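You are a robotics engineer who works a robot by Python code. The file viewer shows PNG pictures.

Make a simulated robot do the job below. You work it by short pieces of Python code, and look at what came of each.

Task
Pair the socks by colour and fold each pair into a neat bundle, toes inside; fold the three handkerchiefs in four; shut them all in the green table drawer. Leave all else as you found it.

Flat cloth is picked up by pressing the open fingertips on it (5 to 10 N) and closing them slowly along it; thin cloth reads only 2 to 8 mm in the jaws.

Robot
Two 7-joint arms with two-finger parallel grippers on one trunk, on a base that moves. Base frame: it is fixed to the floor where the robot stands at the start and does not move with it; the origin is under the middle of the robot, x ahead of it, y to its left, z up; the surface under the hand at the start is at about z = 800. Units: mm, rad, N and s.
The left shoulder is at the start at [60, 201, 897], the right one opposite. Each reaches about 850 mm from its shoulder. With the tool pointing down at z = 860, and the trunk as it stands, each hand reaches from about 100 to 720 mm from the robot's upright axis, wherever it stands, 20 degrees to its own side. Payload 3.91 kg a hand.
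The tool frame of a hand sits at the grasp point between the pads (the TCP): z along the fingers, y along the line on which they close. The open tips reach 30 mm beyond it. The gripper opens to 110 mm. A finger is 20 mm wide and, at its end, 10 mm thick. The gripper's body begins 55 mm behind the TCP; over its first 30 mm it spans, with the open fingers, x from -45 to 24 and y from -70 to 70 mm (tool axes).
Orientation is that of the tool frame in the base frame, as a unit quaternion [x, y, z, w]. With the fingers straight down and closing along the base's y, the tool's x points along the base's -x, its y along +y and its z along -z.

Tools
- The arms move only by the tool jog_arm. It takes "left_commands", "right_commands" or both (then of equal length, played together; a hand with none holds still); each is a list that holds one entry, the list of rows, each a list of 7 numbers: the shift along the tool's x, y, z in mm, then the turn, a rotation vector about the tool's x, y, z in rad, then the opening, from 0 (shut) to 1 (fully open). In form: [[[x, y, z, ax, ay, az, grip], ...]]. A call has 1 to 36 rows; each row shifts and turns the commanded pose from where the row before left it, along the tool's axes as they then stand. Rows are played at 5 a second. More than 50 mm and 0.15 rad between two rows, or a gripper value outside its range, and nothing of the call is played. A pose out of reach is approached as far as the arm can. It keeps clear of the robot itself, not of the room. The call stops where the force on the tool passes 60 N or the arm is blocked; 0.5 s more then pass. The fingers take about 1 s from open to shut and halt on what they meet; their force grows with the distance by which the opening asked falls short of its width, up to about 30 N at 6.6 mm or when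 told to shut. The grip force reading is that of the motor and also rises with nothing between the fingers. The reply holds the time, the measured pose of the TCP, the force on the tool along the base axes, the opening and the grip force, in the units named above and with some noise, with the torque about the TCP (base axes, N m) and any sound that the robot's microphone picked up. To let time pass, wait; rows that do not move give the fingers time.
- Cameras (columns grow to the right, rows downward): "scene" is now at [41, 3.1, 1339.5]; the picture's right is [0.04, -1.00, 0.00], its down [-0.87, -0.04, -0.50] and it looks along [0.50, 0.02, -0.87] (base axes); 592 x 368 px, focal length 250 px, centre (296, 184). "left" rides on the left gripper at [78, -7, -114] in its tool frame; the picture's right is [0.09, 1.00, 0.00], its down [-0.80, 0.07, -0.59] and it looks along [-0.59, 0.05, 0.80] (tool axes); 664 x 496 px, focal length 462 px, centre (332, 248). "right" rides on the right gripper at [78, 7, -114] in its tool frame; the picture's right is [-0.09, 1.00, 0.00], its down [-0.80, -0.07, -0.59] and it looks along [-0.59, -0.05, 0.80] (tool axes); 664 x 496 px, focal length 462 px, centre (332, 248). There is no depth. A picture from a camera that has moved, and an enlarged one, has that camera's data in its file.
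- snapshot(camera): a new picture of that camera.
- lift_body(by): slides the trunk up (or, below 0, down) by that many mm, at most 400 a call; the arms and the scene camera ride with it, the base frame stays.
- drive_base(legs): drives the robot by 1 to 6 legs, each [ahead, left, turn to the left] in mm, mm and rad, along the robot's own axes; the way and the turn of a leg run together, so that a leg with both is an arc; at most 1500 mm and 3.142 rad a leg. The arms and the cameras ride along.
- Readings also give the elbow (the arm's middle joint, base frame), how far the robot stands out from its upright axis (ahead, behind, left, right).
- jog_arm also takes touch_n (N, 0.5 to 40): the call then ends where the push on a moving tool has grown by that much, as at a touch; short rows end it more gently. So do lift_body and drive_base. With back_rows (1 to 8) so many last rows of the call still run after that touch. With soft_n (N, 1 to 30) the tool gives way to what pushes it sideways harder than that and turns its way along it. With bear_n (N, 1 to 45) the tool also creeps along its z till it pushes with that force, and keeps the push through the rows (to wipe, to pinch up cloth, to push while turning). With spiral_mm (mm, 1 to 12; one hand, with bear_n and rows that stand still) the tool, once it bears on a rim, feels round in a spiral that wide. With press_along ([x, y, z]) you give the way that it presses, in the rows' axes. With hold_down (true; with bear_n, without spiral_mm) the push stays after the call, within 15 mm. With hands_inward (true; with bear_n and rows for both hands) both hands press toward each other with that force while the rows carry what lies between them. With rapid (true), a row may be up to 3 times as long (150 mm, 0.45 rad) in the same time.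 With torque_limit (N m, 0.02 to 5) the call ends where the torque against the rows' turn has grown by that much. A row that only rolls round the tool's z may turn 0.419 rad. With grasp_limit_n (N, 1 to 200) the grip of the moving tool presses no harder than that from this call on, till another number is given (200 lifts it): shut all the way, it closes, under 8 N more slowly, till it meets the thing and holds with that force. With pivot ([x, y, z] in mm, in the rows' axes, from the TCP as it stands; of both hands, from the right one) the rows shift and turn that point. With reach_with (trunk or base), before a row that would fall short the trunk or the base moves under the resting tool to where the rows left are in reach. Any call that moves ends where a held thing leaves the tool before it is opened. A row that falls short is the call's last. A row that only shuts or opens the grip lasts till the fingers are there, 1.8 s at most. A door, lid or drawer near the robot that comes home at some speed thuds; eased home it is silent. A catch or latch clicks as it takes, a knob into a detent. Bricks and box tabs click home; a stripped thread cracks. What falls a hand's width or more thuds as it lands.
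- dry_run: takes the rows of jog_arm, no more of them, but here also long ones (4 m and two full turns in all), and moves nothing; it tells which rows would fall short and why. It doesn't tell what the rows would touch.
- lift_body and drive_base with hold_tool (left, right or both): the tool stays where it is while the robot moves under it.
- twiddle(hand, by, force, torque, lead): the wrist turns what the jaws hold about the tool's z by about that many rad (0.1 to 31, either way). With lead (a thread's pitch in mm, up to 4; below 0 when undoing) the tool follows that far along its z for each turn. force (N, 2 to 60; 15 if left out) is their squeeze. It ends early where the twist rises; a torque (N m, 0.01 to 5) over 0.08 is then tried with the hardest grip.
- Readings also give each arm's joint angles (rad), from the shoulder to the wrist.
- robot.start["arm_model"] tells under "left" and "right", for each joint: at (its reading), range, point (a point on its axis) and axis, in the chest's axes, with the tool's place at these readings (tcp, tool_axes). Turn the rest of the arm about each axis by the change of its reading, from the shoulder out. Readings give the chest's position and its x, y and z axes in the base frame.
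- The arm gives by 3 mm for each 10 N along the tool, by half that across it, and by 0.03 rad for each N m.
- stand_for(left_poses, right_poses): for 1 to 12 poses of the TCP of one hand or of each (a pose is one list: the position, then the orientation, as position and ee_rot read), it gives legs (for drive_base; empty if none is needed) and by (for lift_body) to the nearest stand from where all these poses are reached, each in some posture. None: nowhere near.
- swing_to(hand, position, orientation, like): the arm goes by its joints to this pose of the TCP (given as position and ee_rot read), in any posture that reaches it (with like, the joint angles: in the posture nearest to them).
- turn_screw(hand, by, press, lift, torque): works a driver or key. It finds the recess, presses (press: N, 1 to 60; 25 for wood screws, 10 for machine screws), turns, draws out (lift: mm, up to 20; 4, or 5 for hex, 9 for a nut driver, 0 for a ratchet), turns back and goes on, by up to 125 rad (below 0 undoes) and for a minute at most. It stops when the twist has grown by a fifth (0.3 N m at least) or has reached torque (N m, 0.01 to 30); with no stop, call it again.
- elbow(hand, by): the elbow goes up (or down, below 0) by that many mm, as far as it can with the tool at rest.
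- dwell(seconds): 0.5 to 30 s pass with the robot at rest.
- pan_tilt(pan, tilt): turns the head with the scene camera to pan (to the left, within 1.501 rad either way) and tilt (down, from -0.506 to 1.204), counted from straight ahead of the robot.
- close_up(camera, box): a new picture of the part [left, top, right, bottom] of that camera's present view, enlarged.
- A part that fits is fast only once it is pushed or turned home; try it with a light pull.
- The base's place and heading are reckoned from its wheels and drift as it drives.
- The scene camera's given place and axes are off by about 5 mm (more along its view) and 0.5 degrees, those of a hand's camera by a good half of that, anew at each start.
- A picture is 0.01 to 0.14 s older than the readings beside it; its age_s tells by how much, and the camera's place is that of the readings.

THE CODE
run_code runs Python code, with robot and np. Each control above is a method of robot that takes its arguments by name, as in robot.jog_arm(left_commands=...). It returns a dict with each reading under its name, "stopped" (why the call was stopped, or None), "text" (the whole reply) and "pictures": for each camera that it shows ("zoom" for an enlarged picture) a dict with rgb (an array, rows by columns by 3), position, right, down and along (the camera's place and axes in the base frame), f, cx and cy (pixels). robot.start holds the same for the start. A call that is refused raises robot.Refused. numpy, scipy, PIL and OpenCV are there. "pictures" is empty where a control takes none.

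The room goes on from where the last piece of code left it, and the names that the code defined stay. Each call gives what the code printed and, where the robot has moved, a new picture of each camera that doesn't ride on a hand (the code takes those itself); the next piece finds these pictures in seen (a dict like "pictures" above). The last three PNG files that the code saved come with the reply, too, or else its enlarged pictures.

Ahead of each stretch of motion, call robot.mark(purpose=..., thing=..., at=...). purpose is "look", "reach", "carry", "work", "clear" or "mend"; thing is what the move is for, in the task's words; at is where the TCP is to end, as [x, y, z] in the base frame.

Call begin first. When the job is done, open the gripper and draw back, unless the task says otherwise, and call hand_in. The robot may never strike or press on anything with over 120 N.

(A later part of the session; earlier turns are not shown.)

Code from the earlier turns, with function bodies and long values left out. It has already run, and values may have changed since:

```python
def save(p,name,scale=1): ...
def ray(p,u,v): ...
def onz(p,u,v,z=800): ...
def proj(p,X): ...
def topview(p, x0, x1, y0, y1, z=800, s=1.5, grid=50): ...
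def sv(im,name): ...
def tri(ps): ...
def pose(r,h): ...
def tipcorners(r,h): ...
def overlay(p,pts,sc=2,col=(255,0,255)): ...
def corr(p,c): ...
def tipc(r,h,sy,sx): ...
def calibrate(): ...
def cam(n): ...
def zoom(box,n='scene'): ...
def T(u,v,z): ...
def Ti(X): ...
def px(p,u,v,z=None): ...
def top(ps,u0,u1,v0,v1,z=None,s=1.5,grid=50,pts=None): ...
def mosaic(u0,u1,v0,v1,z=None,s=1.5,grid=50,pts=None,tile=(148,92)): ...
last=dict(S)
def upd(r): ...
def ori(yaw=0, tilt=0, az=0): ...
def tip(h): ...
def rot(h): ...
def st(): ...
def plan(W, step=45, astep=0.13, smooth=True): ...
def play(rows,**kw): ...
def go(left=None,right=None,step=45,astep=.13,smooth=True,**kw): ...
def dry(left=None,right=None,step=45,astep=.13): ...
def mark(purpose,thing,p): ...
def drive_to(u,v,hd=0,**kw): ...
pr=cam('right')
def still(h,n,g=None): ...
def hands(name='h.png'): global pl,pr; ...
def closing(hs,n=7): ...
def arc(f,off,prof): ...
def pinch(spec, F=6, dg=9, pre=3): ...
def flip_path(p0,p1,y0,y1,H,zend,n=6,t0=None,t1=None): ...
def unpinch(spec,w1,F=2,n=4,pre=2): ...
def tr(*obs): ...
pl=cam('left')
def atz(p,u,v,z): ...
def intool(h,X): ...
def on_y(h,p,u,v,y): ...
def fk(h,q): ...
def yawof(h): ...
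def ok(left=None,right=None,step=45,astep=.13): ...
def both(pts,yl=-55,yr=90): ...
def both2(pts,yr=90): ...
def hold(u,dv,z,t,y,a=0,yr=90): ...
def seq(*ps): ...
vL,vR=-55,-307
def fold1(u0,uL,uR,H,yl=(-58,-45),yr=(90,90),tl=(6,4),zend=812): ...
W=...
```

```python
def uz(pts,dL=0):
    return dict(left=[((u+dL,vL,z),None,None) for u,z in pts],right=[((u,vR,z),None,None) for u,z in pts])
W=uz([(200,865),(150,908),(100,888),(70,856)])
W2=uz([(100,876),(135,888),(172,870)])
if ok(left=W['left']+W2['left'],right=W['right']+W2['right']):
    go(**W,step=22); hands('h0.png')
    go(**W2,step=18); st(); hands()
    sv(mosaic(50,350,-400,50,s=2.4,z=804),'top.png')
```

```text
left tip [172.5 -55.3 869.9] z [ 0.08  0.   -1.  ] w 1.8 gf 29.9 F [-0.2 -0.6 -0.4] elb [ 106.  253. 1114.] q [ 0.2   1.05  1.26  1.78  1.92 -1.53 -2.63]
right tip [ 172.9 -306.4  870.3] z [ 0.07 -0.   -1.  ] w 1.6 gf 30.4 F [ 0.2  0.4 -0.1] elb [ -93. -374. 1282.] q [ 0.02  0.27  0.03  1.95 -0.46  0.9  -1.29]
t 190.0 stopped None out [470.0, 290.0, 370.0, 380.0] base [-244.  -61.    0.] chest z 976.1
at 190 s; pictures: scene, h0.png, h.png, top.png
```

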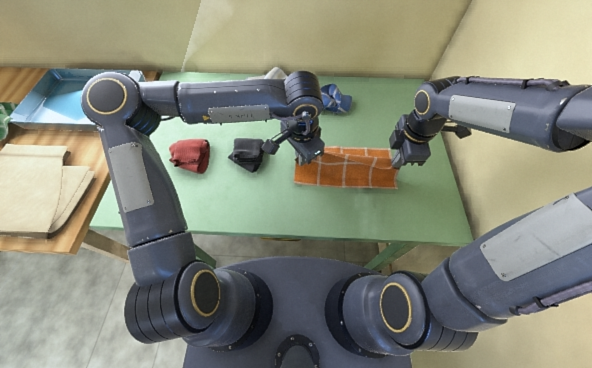

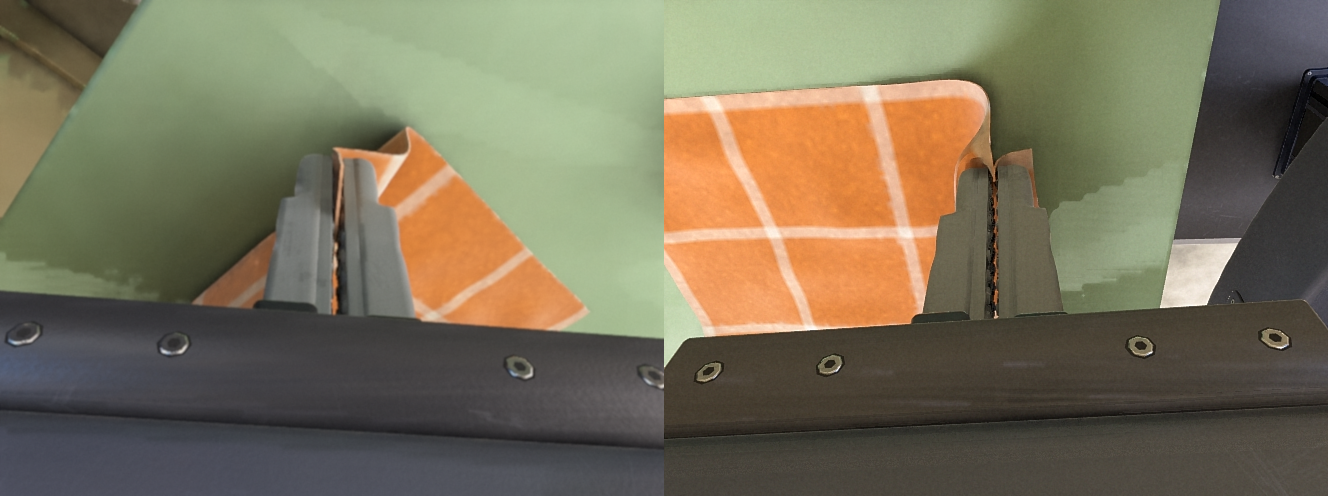

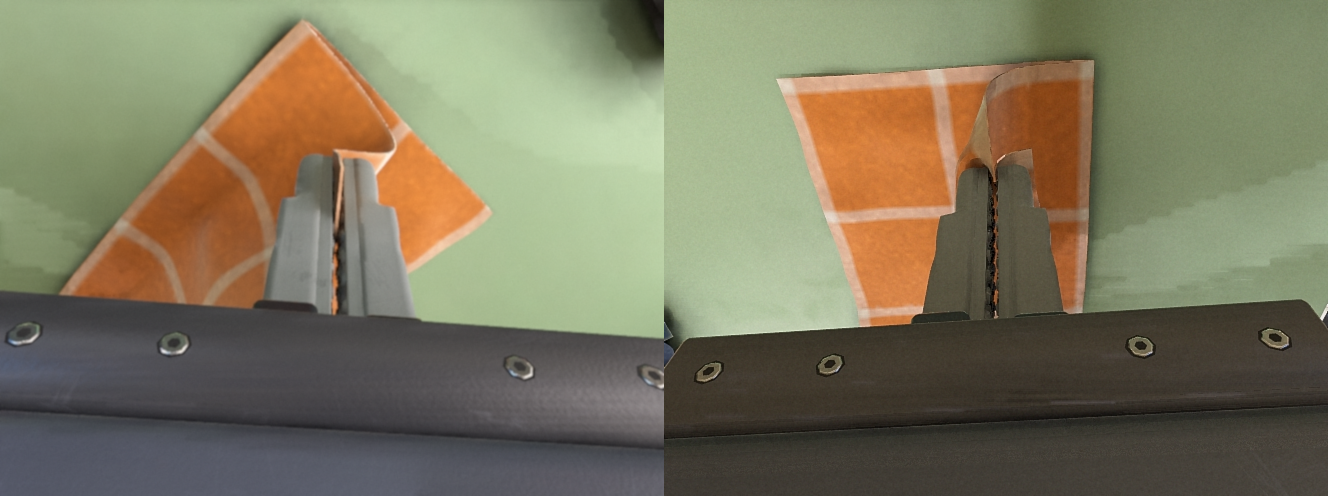

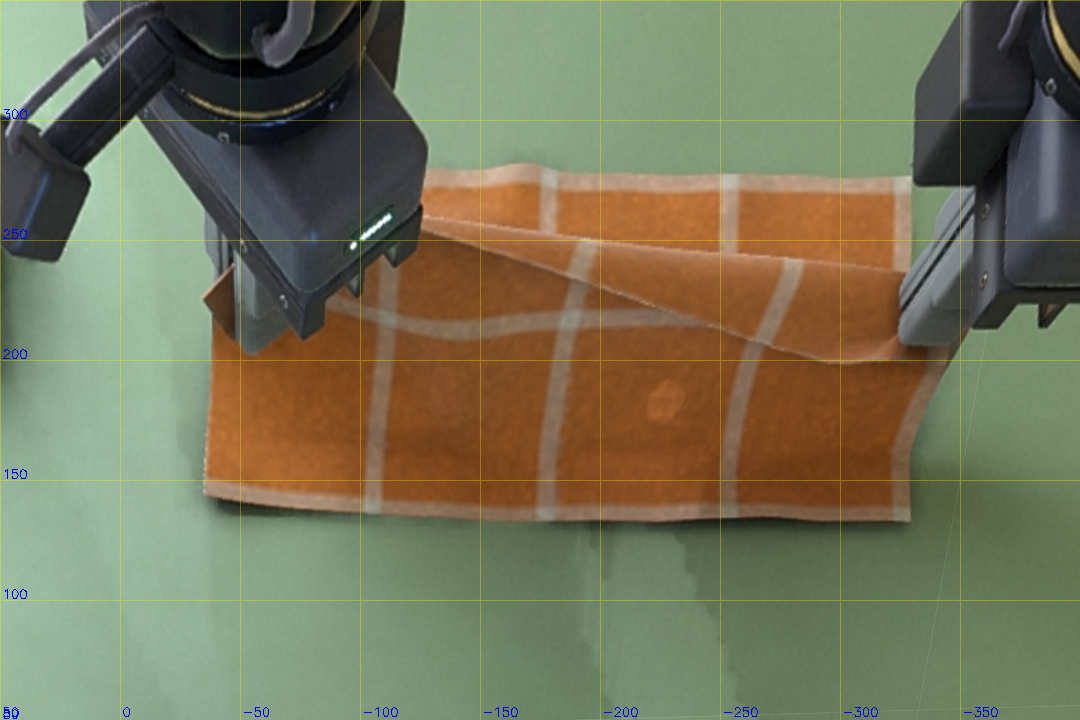

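```python
W=uz([(200,848),(222,824),(231,809)],dL=3)
go(**W,step=16); hands('h0.png')
mark('clear','orange handkerchief',(270,vL,850))
go(left=[((240,vL,809),None,22,2),((272,vL,811),None,30,3),((280,vL+5,850),None,None,2)],right=[((238,vR,809),None,22,2),((282,vR,810),None,30,3),((290,vR,850),None,None,2)])
st(); hands()
sv(mosaic(50,350,-400,50,s=2.4,z=804),'top.png')
```

```text
left tip [279.8 -50.3 849.5] z [ 0.07  0.   -1.  ] w 29.8 gf 0.0 F [-0.1 -0.1 -0.2] elb [ 126.  231. 1085.] q [ 0.15  1.17  1.15  1.41  1.83 -1.54 -2.92]
right tip [ 290.2 -306.7  850. ] z [ 0.07 -0.01 -1.  ] w 30.1 gf 0.1 F [ 0.3  0.3 -0.3] elb [   5. -363. 1238.] q [ 0.03  0.59  0.04  1.53 -0.45  1.   -1.34]
t 194.3 stopped None out [580.0, 290.0, 360.0, 370.0] base [-244.  -61.    0.] chest z 976.2
at 194 s; pictures: scene, h0.png, h.png, top.png
```

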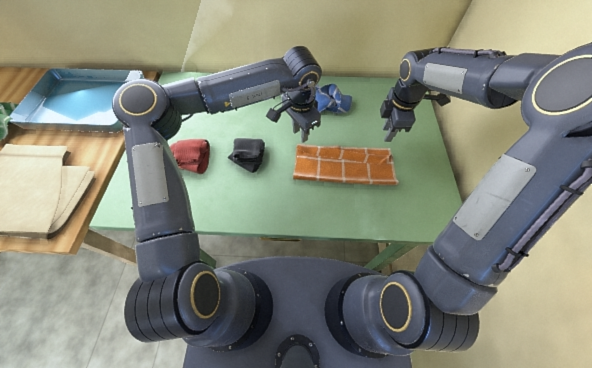

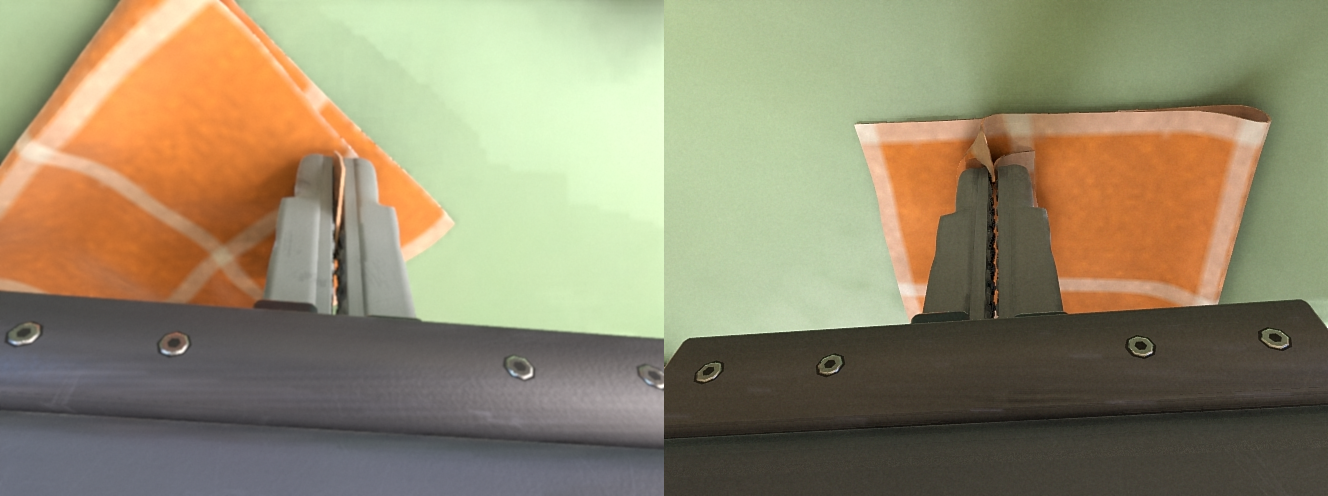

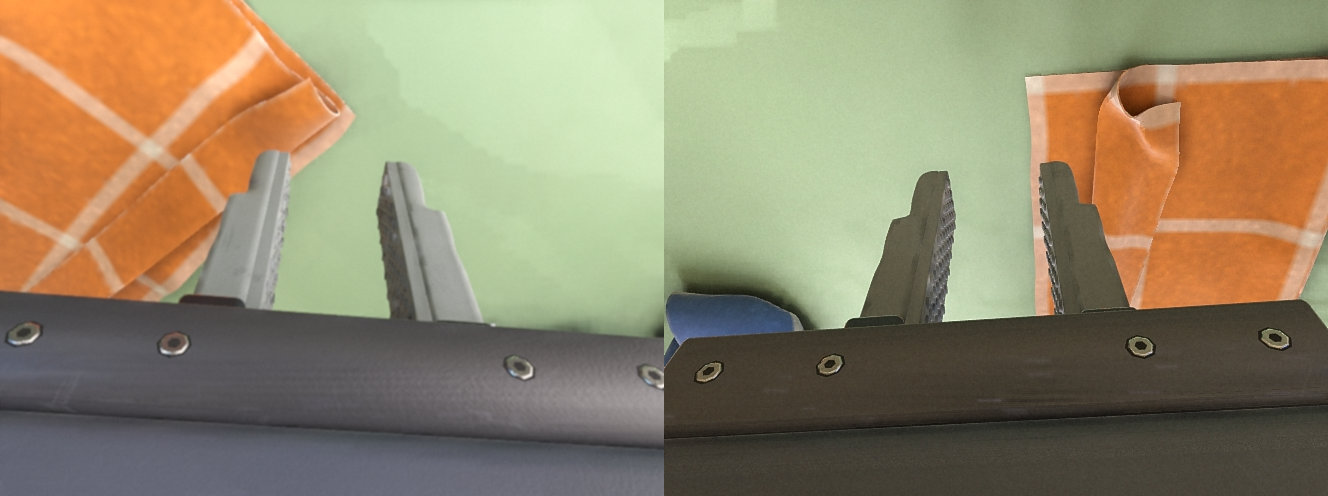

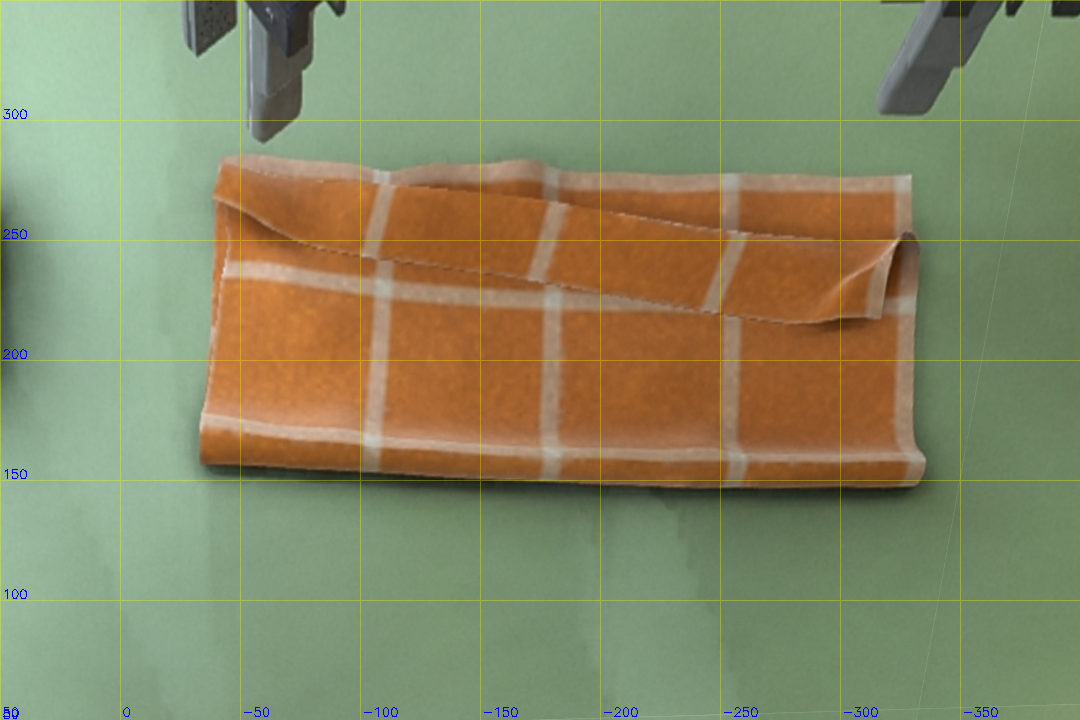

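```python
def tp(u,v,z=804): return T(u,v,z)
sc=cam('scene')
def fromtop(u,v,z=804): return (sc,*proj(sc,T(u,v,z)))
print('A',tr(fromtop(217.5,-316.5),(pr,1181-664,103)))
print('hem stripe R',tr(fromtop(220,-247),(pr,1151-664,241)),'crease',tr(fromtop(253,-258),(pr,1092-664,239)))
print('top stripe3/edge R',tr(fromtop(224,-328),(pr,1166-664,72)),'mid',tr(fromtop(159,-252),(pr,1308-664,238)))
print('D',tr(fromtop(267,-39),(pl,312,80)),'hem stripe L',tr(fromtop(243,-104),(pl,183,160)),'mid hem',tr(fromtop(233,-174),(pl,86,245)),'cross',tr(fromtop(229,-110),(pl,151,148)))
print('lower corners',px(pr,1025-664,77,801).round(),px(pl,355,117,801).round())
z=zoom([285,135,405,200]); save(z,'z1.png',2)
zr=zoom([340,40,600,235],'right'); save(zr,'z2.png',1.5); zl=zoom([130,10,390,205],'left'); save(zl,'z3.png',1.5)
```

```text
A (array([ 218.7, -317.3,  802.2]), [array([0., 0.]), array([-0.,  0.])])
hem stripe R (array([ 222.7, -248. ,  800.4]), [array([-0., -0.]), array([ 0.3, -0.3])]) crease (array([ 251.6, -256.3,  807.4]), [array([-0.2, -0.3]), array([ 1.8, -1.8])])
top stripe3/edge R (array([ 225.9, -329.4,  801.1]), [array([0.1, 0. ]), array([-0.3,  0.4])]) mid (array([ 155.5, -251.5,  808.4]), [array([0.3, 0.3]), array([-2.3,  1.9])])
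D (array([261.4, -39.9, 812. ]), [array([ 0.2, -0.1]), array([ 0.5, -2.3])]) hem stripe L (array([ 245.1, -104.8,  802.3]), [array([ 0.2, -0.2]), array([-0.1, -2.3])]) mid hem (array([ 234.9, -174.8,  802.7]), [array([ 0.2, -0.3]), array([-0.4, -1.9])]) cross (array([ 232.7, -110.8,  799.4]), [array([ 0.1, -0.1]), array([-0.1, -1.3])])
lower corners [ 281. -331.  801.] [288. -43. 801.]
at 194 s; pictures: z1.png, z2.png, z3.png
```

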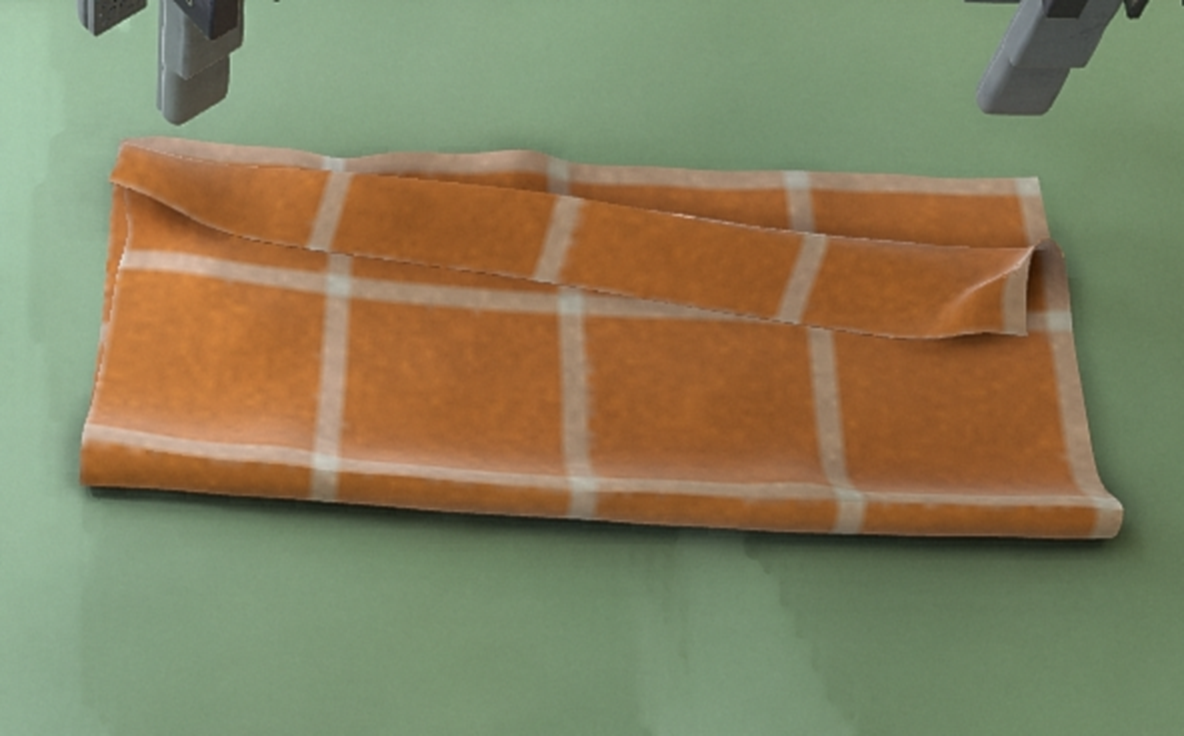

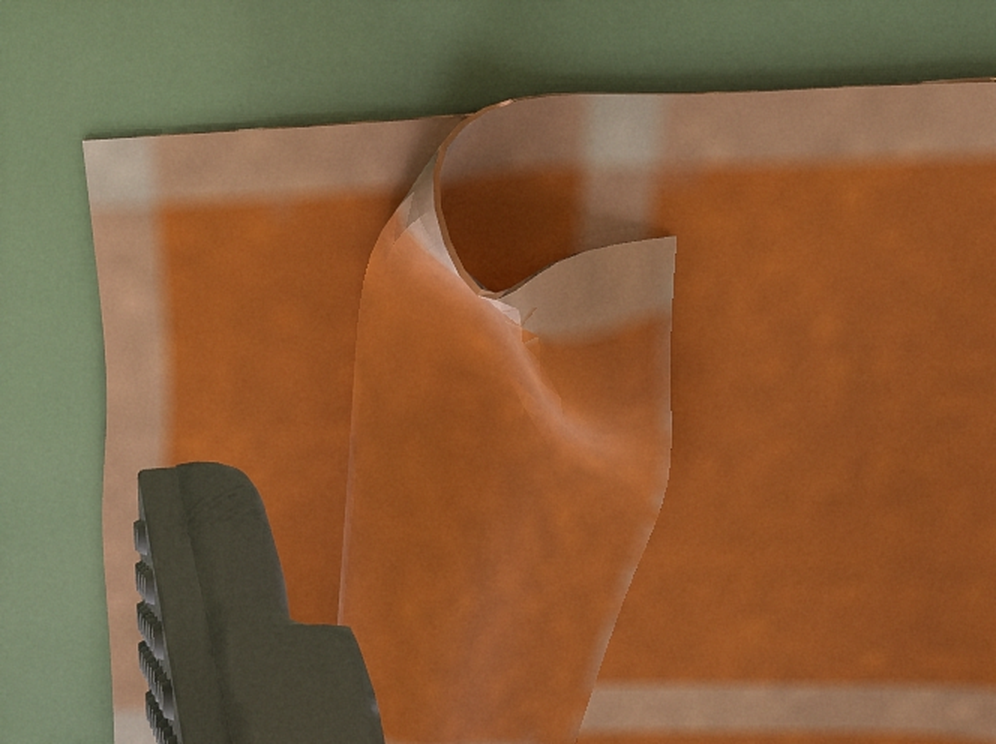

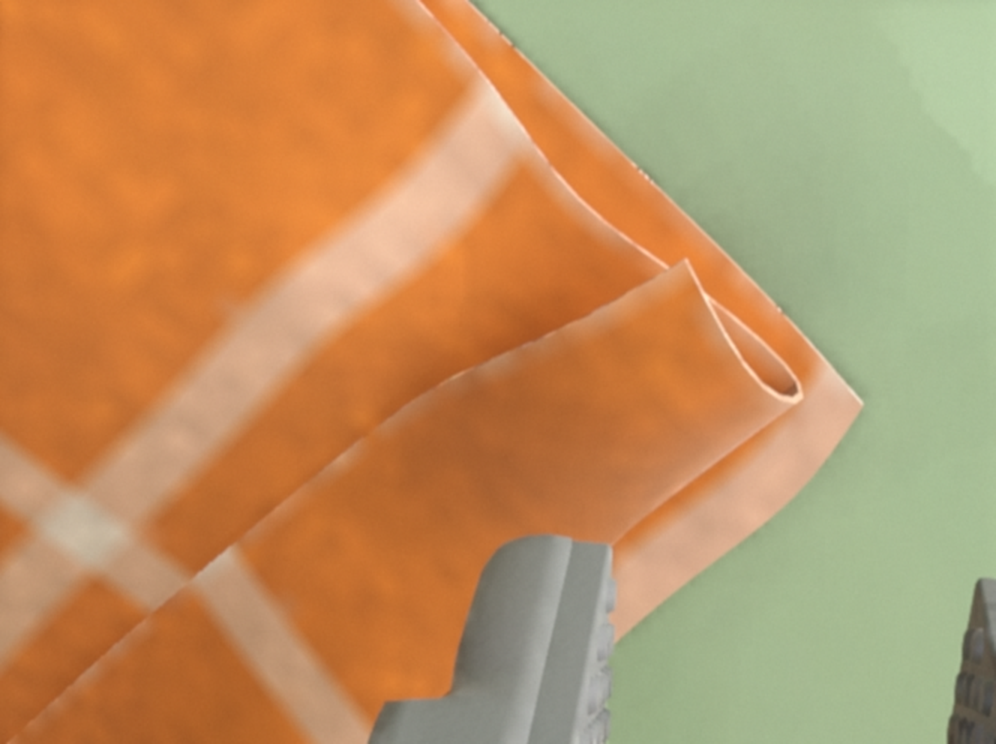

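```python
o0=ori(0); o9=ori(90)
W1=dict(left=[((245,-56,835),ori(-10),18),((234,-58,812),o0,None),((234,-58,803.6),None,None)],right=[((250,-298,840),o9,62),((239,-297,812),None,None),((239,-297,803.3),None,None)])
if ok(**W1):
    mark('mend','orange handkerchief',(310,-58,804))
    go(**W1,step=25); st(); hands('h0.png')
    go(left=[((275,-58,803.6),None,None)],right=[((283,-297,803.3),None,None)],step=12); st(); hands()
    sv(mosaic(100,350,-400,50,s=2.4,z=803),'top.png')
```

```text
left tip [234.3 -58.  803.9] z [ 0.  0. -1.] w 19.8 gf 0.0 F [ 0.2 -0.3 -0.2] elb [ 126.  232. 1084.] q [ 0.16  1.17  1.05  1.55  1.9  -1.43 -1.92]
right tip [ 238.9 -297.5  803.4] z [ 0.  0. -1.] w 61.8 gf 0.1 F [-0.1  0.2 -0.2] elb [   4. -365. 1238.] q [ 0.04  0.59  0.02  1.72 -0.48  0.88 -1.29]
t 196.6 stopped None out [540.0, 290.0, 360.0, 370.0] base [-244.  -61.    0.] chest z 976.8
left tip [275.2 -58.1 803.4] z [-0. -0. -1.] w 16.8 gf 0.0 F [0.  0.1 0.3] elb [ 132.  219. 1074.] q [ 0.12  1.22  1.03  1.38  1.89 -1.46 -2.04]
right tip [ 282.2 -296.8  803.2] z [ 0.  0. -1.] w 61.8 gf 0.0 F [-0.3  0.1 -0.2] elb [  31. -359. 1219.] q [ 0.05  0.69  0.03  1.54 -0.46  0.96 -1.32]
t 197.8 stopped None out [580.0, 290.0, 350.0, 370.0] base [-244.  -61.    0.] chest z 976.8
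at 198 s; pictures: scene, h0.png, h.png, top.png
```

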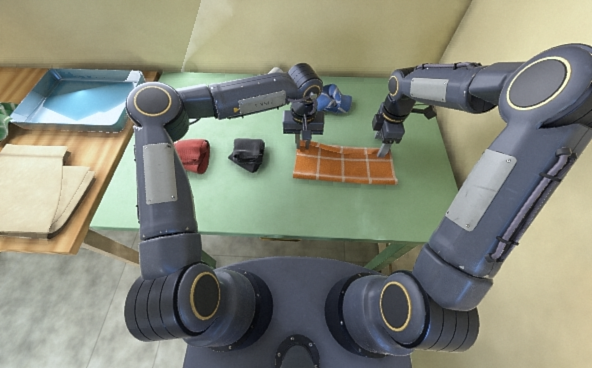

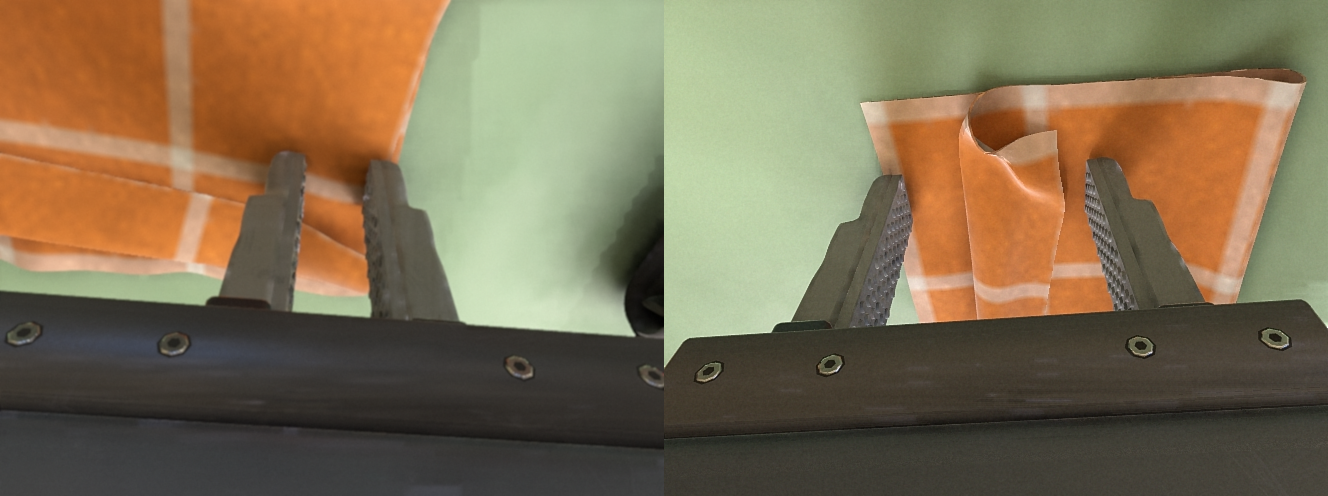

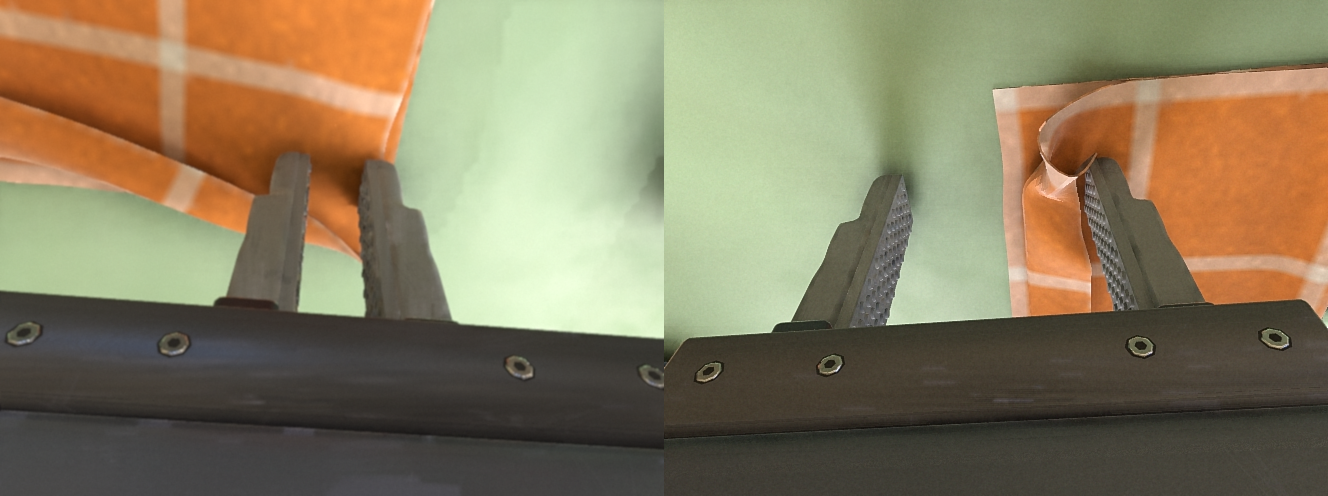

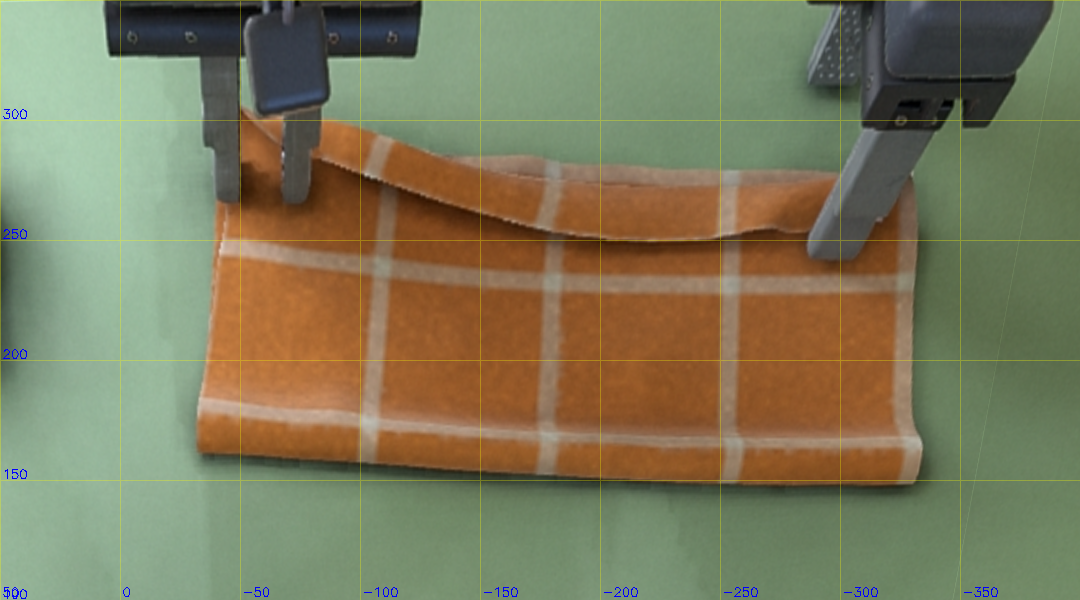

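```python
go(left=[((290,-62,805),None,20),((322,-70,805),None,None),((324,-72,835),None,None)],right=[((298,-295,804.8),None,None),((342,-290,804.8),None,None),((342,-288,835),None,None)],step=14); st(); hands()
sv(mosaic(100,350,-400,50,s=2.4,z=803),'top.png')
```

```text
left tip [323.4 -72.2 835.8] z [-0. -0. -1.] w 19.8 gf 0.1 F [ 0.2 -0.1 -0.3] elb [ 138.  181. 1076.] q [ 0.01  1.25  1.03  1.09  1.92 -1.56 -2.19]
right tip [ 342.6 -288.1  834.7] z [ 0.  0. -1.] w 61.8 gf 0.1 F [ 0.   0.1 -0.4] elb [  59. -346. 1197.] q [ 0.02  0.8   0.06  1.23 -0.43  1.15 -1.37]
t 200.3 stopped None out [640.0, 290.0, 320.0, 350.0] base [-244.  -61.    0.] chest z 976.8
at 200 s; pictures: scene, h.png, top.png
```

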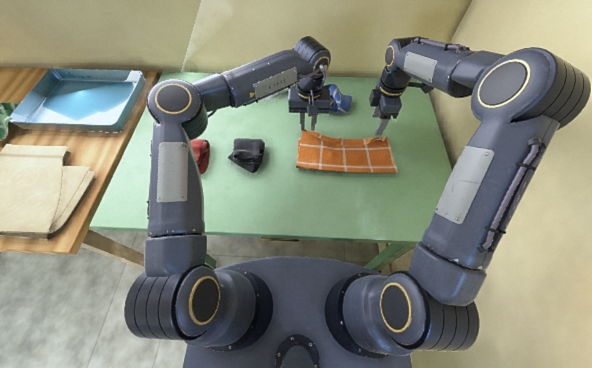

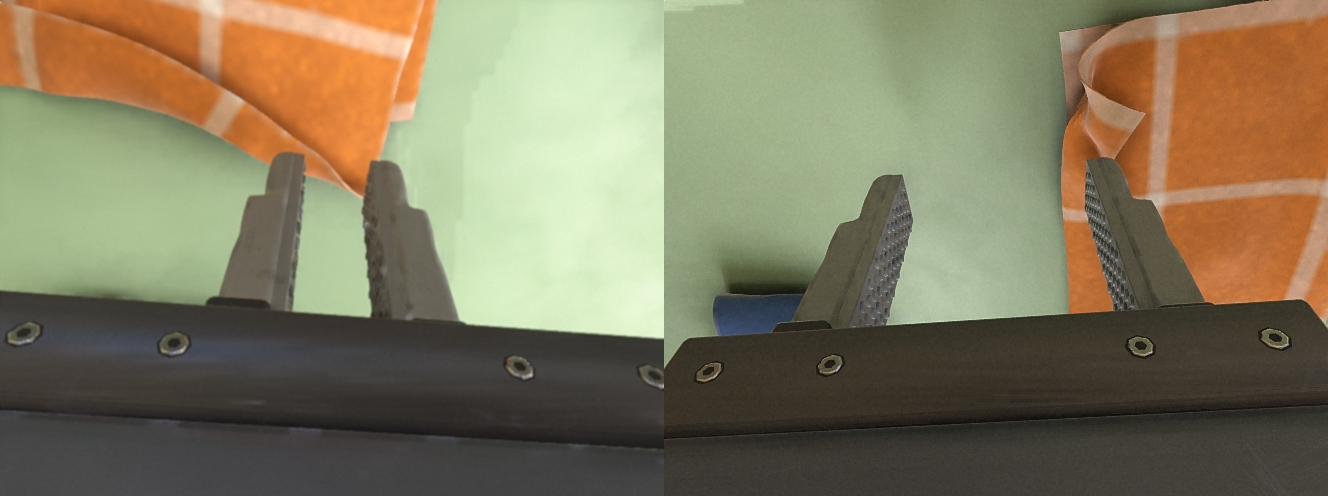

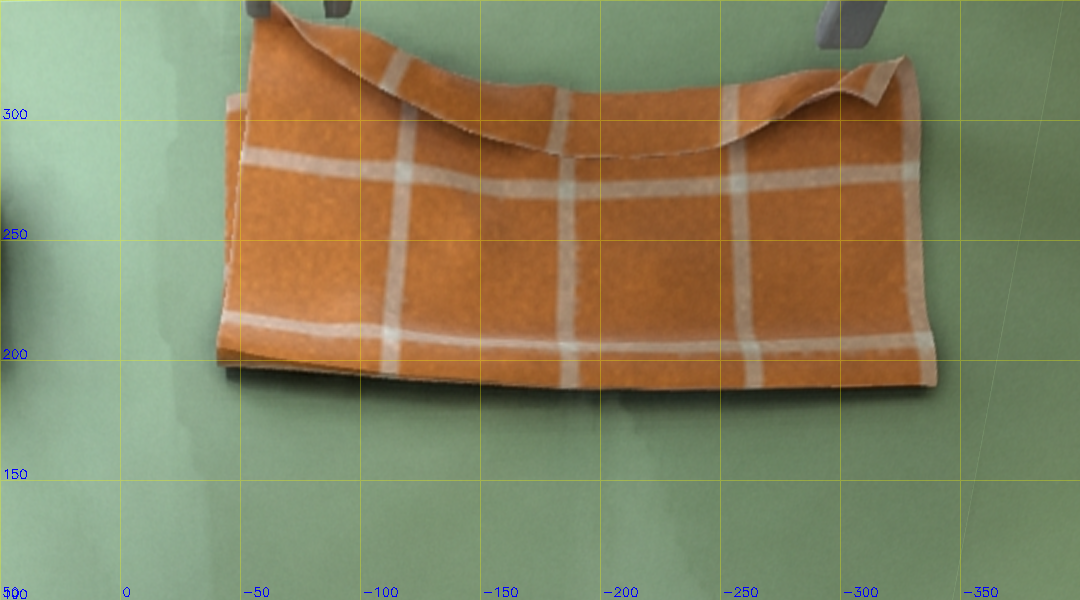

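```python
sc=cam('scene'); z=zoom([285,120,405,190]); save(z,'z1.png',2)
zr=zoom([370,20,560,162],'right'); save(zr,'z2.png',1.5)
print('A',tr(fromtop(306.5,-315.5,803),(pr,1145-664,113)),'curl',tr(fromtop(326,-326,803),(pr,1085-664,85)))
print('edge bump',tr(fromtop(313,-303,803),(pr,1117-664,157)))
print('D',px(pl,376,201,802).round(),px(pl,386,150,802).round(),px(pl,412,121,801).round(),'B',px(pr,1059-664,32,801).round())
sv(top(mosaic.ps,180,400,-380,0,z=803,s=3),'top.png')
```

```text
A (array([ 291. , -307.5,  821.9]), [array([-0., -0.]), array([ 0.3, -0.4])]) curl (array([ 311.4, -318.3,  820.3]), [array([-0.1, -0. ]), array([ 0.4, -0.7])])
edge bump (array([ 298.5, -293.8,  822.5]), [array([-0.5, -0.5]), array([ 3.8, -5. ])])
D [350. -52. 802.] [326. -52. 802.] [314. -43. 801.] B [ 318. -331.  801.]
at 200 s; pictures: z1.png, z2.png, top.png
```

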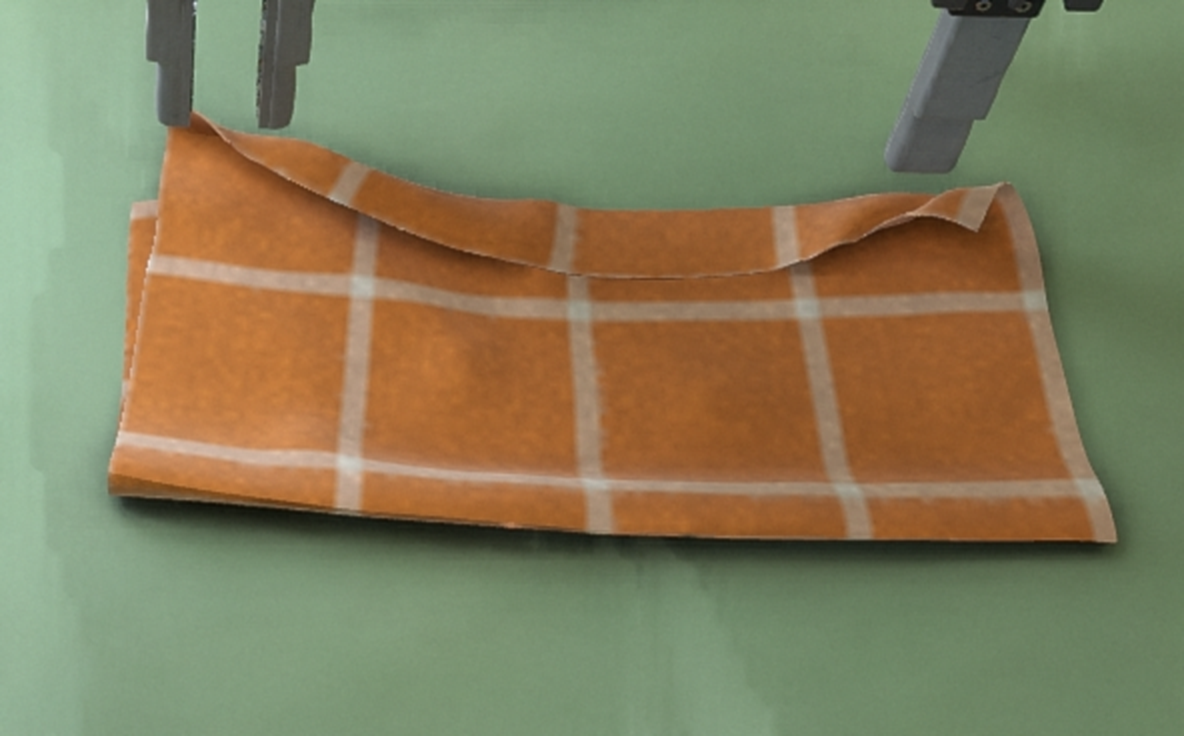

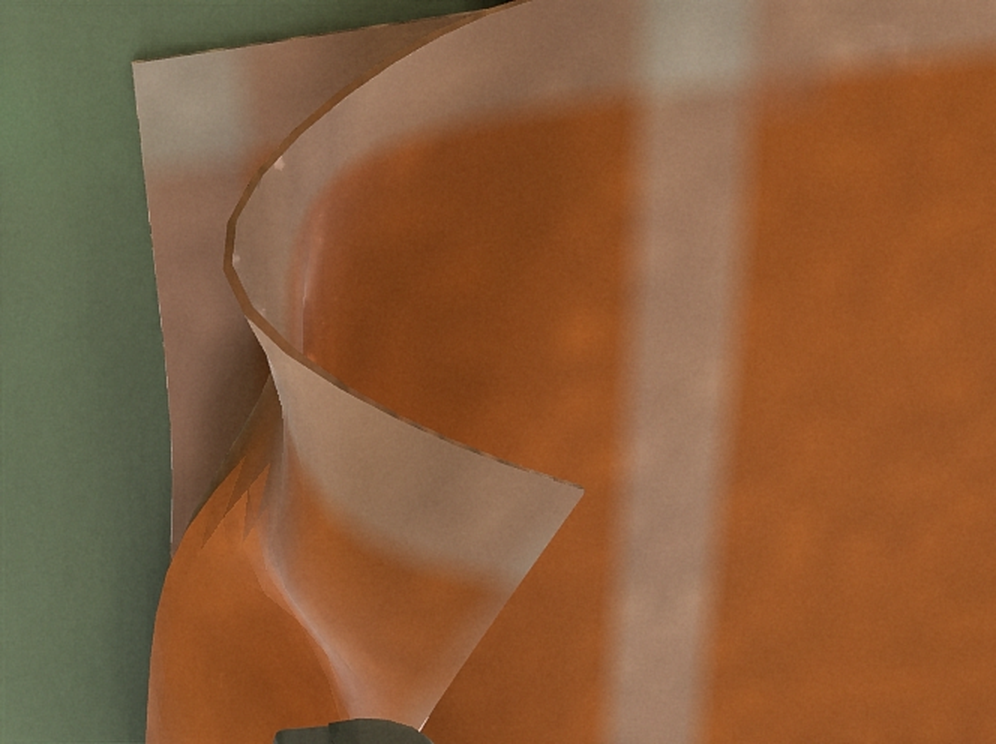

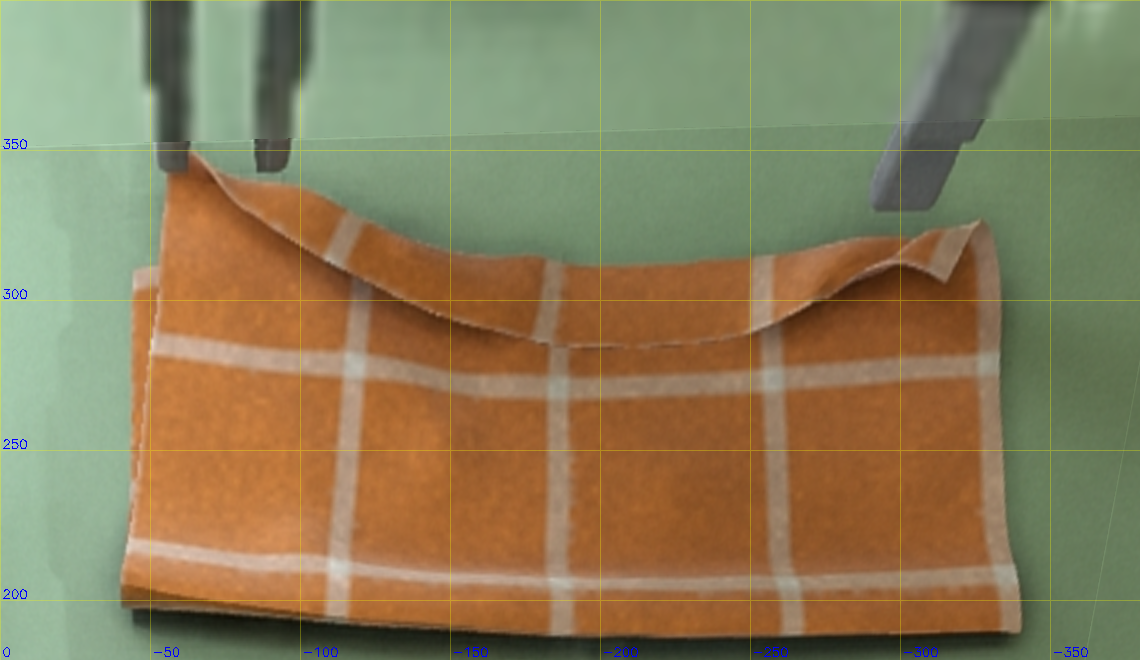

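```python
zl=zoom([150,60,420,262],'left'); save(zl,'z2.png',1.5)
zs=zoom([290,118,350,155]); save(zs,'z1.png',2)
print(tr(fromtop(313,-111,803),(pl,236,95)),tr(fromtop(329,-119,803),(pl,215,134)))
for uv in[(280,128),(300,143),(320,159),(340,176),(360,194)]:
    print(uv,[px(pl,*uv,zz).round() [:2] for zz in(805,810,815,820)],[Ti(onz(sc,*proj(sc,onz(pl,*uv,zz)),803)).round()[:2] for zz in(805,810,815,820)])
```

```text
(array([ 306.9, -109.8,  810. ]), [array([-0.2,  0.1]), array([-1.7,  0.3])]) (array([ 321.8, -117.7,  811. ]), [array([-0.2,  0.1]), array([-1.3,  0.4])])
(280, 128) [array([320., -94.]), array([318., -93.]), array([315., -93.]), array([313., -93.])] [array([321., -94.]), array([324., -94.]), array([326., -94.]), array([328., -94.])]
(300, 143) [array([325., -86.]), array([323., -86.]), array([321., -86.]), array([318., -85.])] [array([327., -86.]), array([329., -86.]), array([331., -86.]), array([333., -86.])]
(320, 159) [array([331., -78.]), array([329., -78.]), array([326., -78.]), array([324., -78.])] [array([333., -78.]), array([335., -78.]), array([337., -78.]), array([339., -79.])]
(340, 176) [array([338., -69.]), array([335., -69.]), array([333., -70.]), array([330., -70.])] [array([340., -69.]), array([341., -70.]), array([343., -70.]), array([345., -70.])]
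(360, 194) [array([345., -60.]), array([342., -60.]), array([340., -61.]), array([337., -62.])] [array([347., -60.]), array([349., -61.]), array([350., -61.]), array([352., -62.])]
at 200 s; pictures: z2.png, z1.png
```

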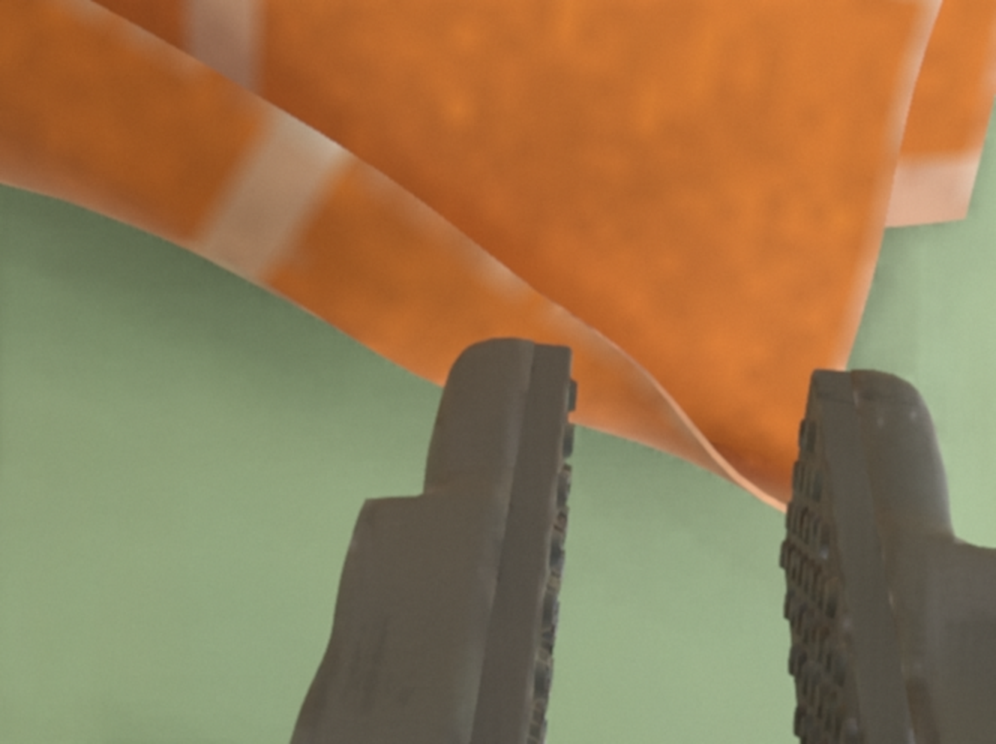

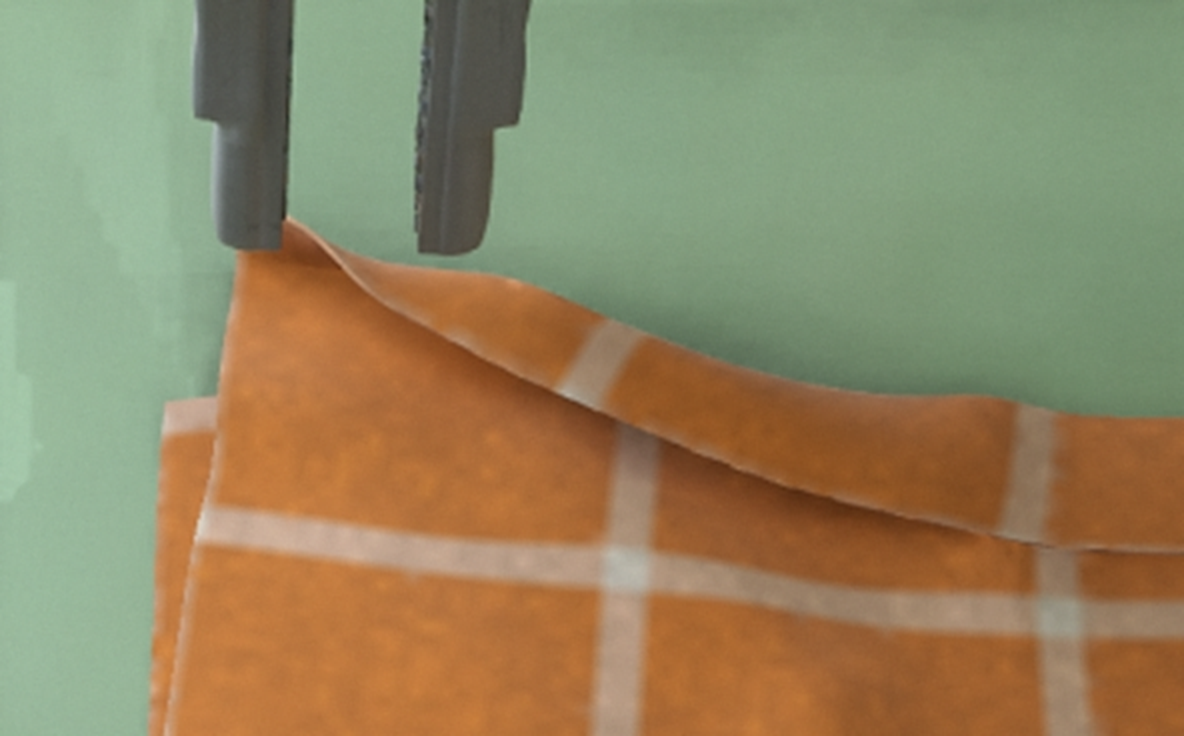

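```python
oL=ori(54); oR=ori(95,40,8); zt=np.array([.64*.99,.64*.14,-.77]); pA=np.array([306,-305,819.5])
W=dict(left=[((332,-76,835),ori(40),30),((333,-76,815),oL,None),((333,-76,803),None,None)],right=[(pA-45*zt,oR,32),(pA-20*zt,None,None),(pA,None,None)])
if ok(**W):
    mark('mend','orange handkerchief',pA)
    go(**W,step=15); st(); hands()
```

```text
left tip [333.1 -76.  803. ] z [ 0.  0. -1.] w 29.9 gf 0.5 F [0.  0.2 1. ] elb [ 141.  171. 1068.] q [-0.01  1.28  0.94  1.06  1.94 -1.48 -1.28]
right tip [ 305.7 -303.8  819.7] z [ 0.63  0.09 -0.77] w 31.8 gf 0.1 F [ 0.7 -0.3 -0.4] elb [ -19. -336. 1261.] q [-0.16  0.52 -0.38  2.02 -0.74 -0.11 -1.13]
t 203.4 stopped None out [640.0, 290.0, 310.0, 360.0] base [-244.  -61.    0.] chest z 975.7
at 203 s; pictures: scene, h.png
```

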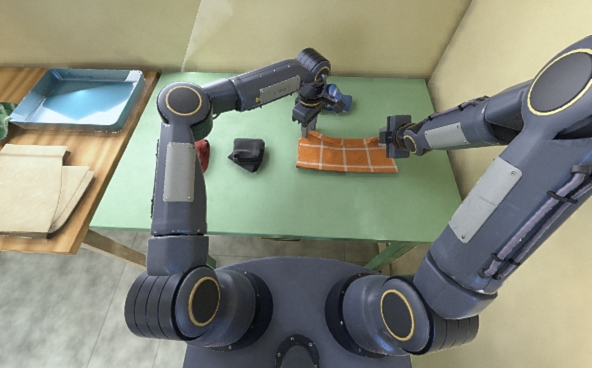

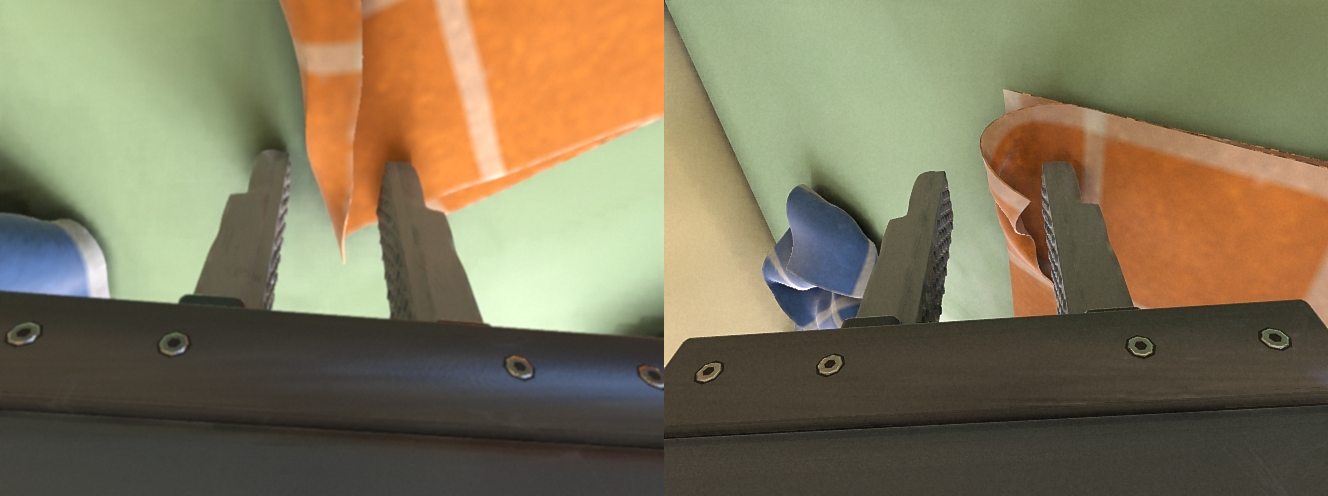

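```python
go(left=[(tip('left')+[0,0,1.2],None,16,2),(None,None,0,2),(None,None,0,1)],right=[(None,None,16,2),(None,None,0,2),(None,None,0,1)]); st(); hands('h0.png')
W=dict(left=[((318,-72,835),ori(75),None),((275,-66,880),ori(90),None)],right=[((298,-308,842),ori(92,22,5),None),((275,-314,880),ori(90,5,0),None)])
if ok(**W) and last['left_grip_width']>1 and last['right_grip_width']>1:
    go(**W,step=18); st(); hands()
    z=zoom([275,100,425,195]); save(z,'z1.png',2)
```

```text
left tip [333.1 -75.6 803.8] z [ 0.  0. -1.] w 1.8 gf 29.6 F [ 0.4 -0.4  1. ] elb [ 141.  173. 1068.] q [-0.01  1.28  0.94  1.07  1.94 -1.48 -1.28]
right tip [ 305.4 -304.1  819.9] z [ 0.63  0.09 -0.77] w 1.7 gf 29.9 F [ 0.4 -0.3 -0.5] elb [ -19. -338. 1261.] q [-0.15  0.52 -0.37  2.02 -0.74 -0.11 -1.13]
t 206.0 stopped None out [630.0, 290.0, 310.0, 360.0] base [-244.  -61.    0.] chest z 975.7
left tip [275.1 -65.3 880. ] z [ 0. -0. -1.] w 1.8 gf 29.8 F [ 0.1 -0.4 -0.4] elb [ 111.  202. 1133.] q [ 0.01  1.05  0.96  1.29  2.09 -1.52 -0.54]
right tip [ 275.  -313.7  880.3] z [ 0.09  0.   -1.  ] w 1.7 gf 29.8 F [ 0.4 -0.1 -0.3] elb [ -23. -377. 1250.] q [ 0.1   0.5   0.13  1.57 -0.48  1.04 -1.33]
t 207.9 stopped None out [570.0, 290.0, 340.0, 390.0] base [-244.  -61.    0.] chest z 975.7
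at 208 s; pictures: scene, h0.png, h.png, z1.png
```

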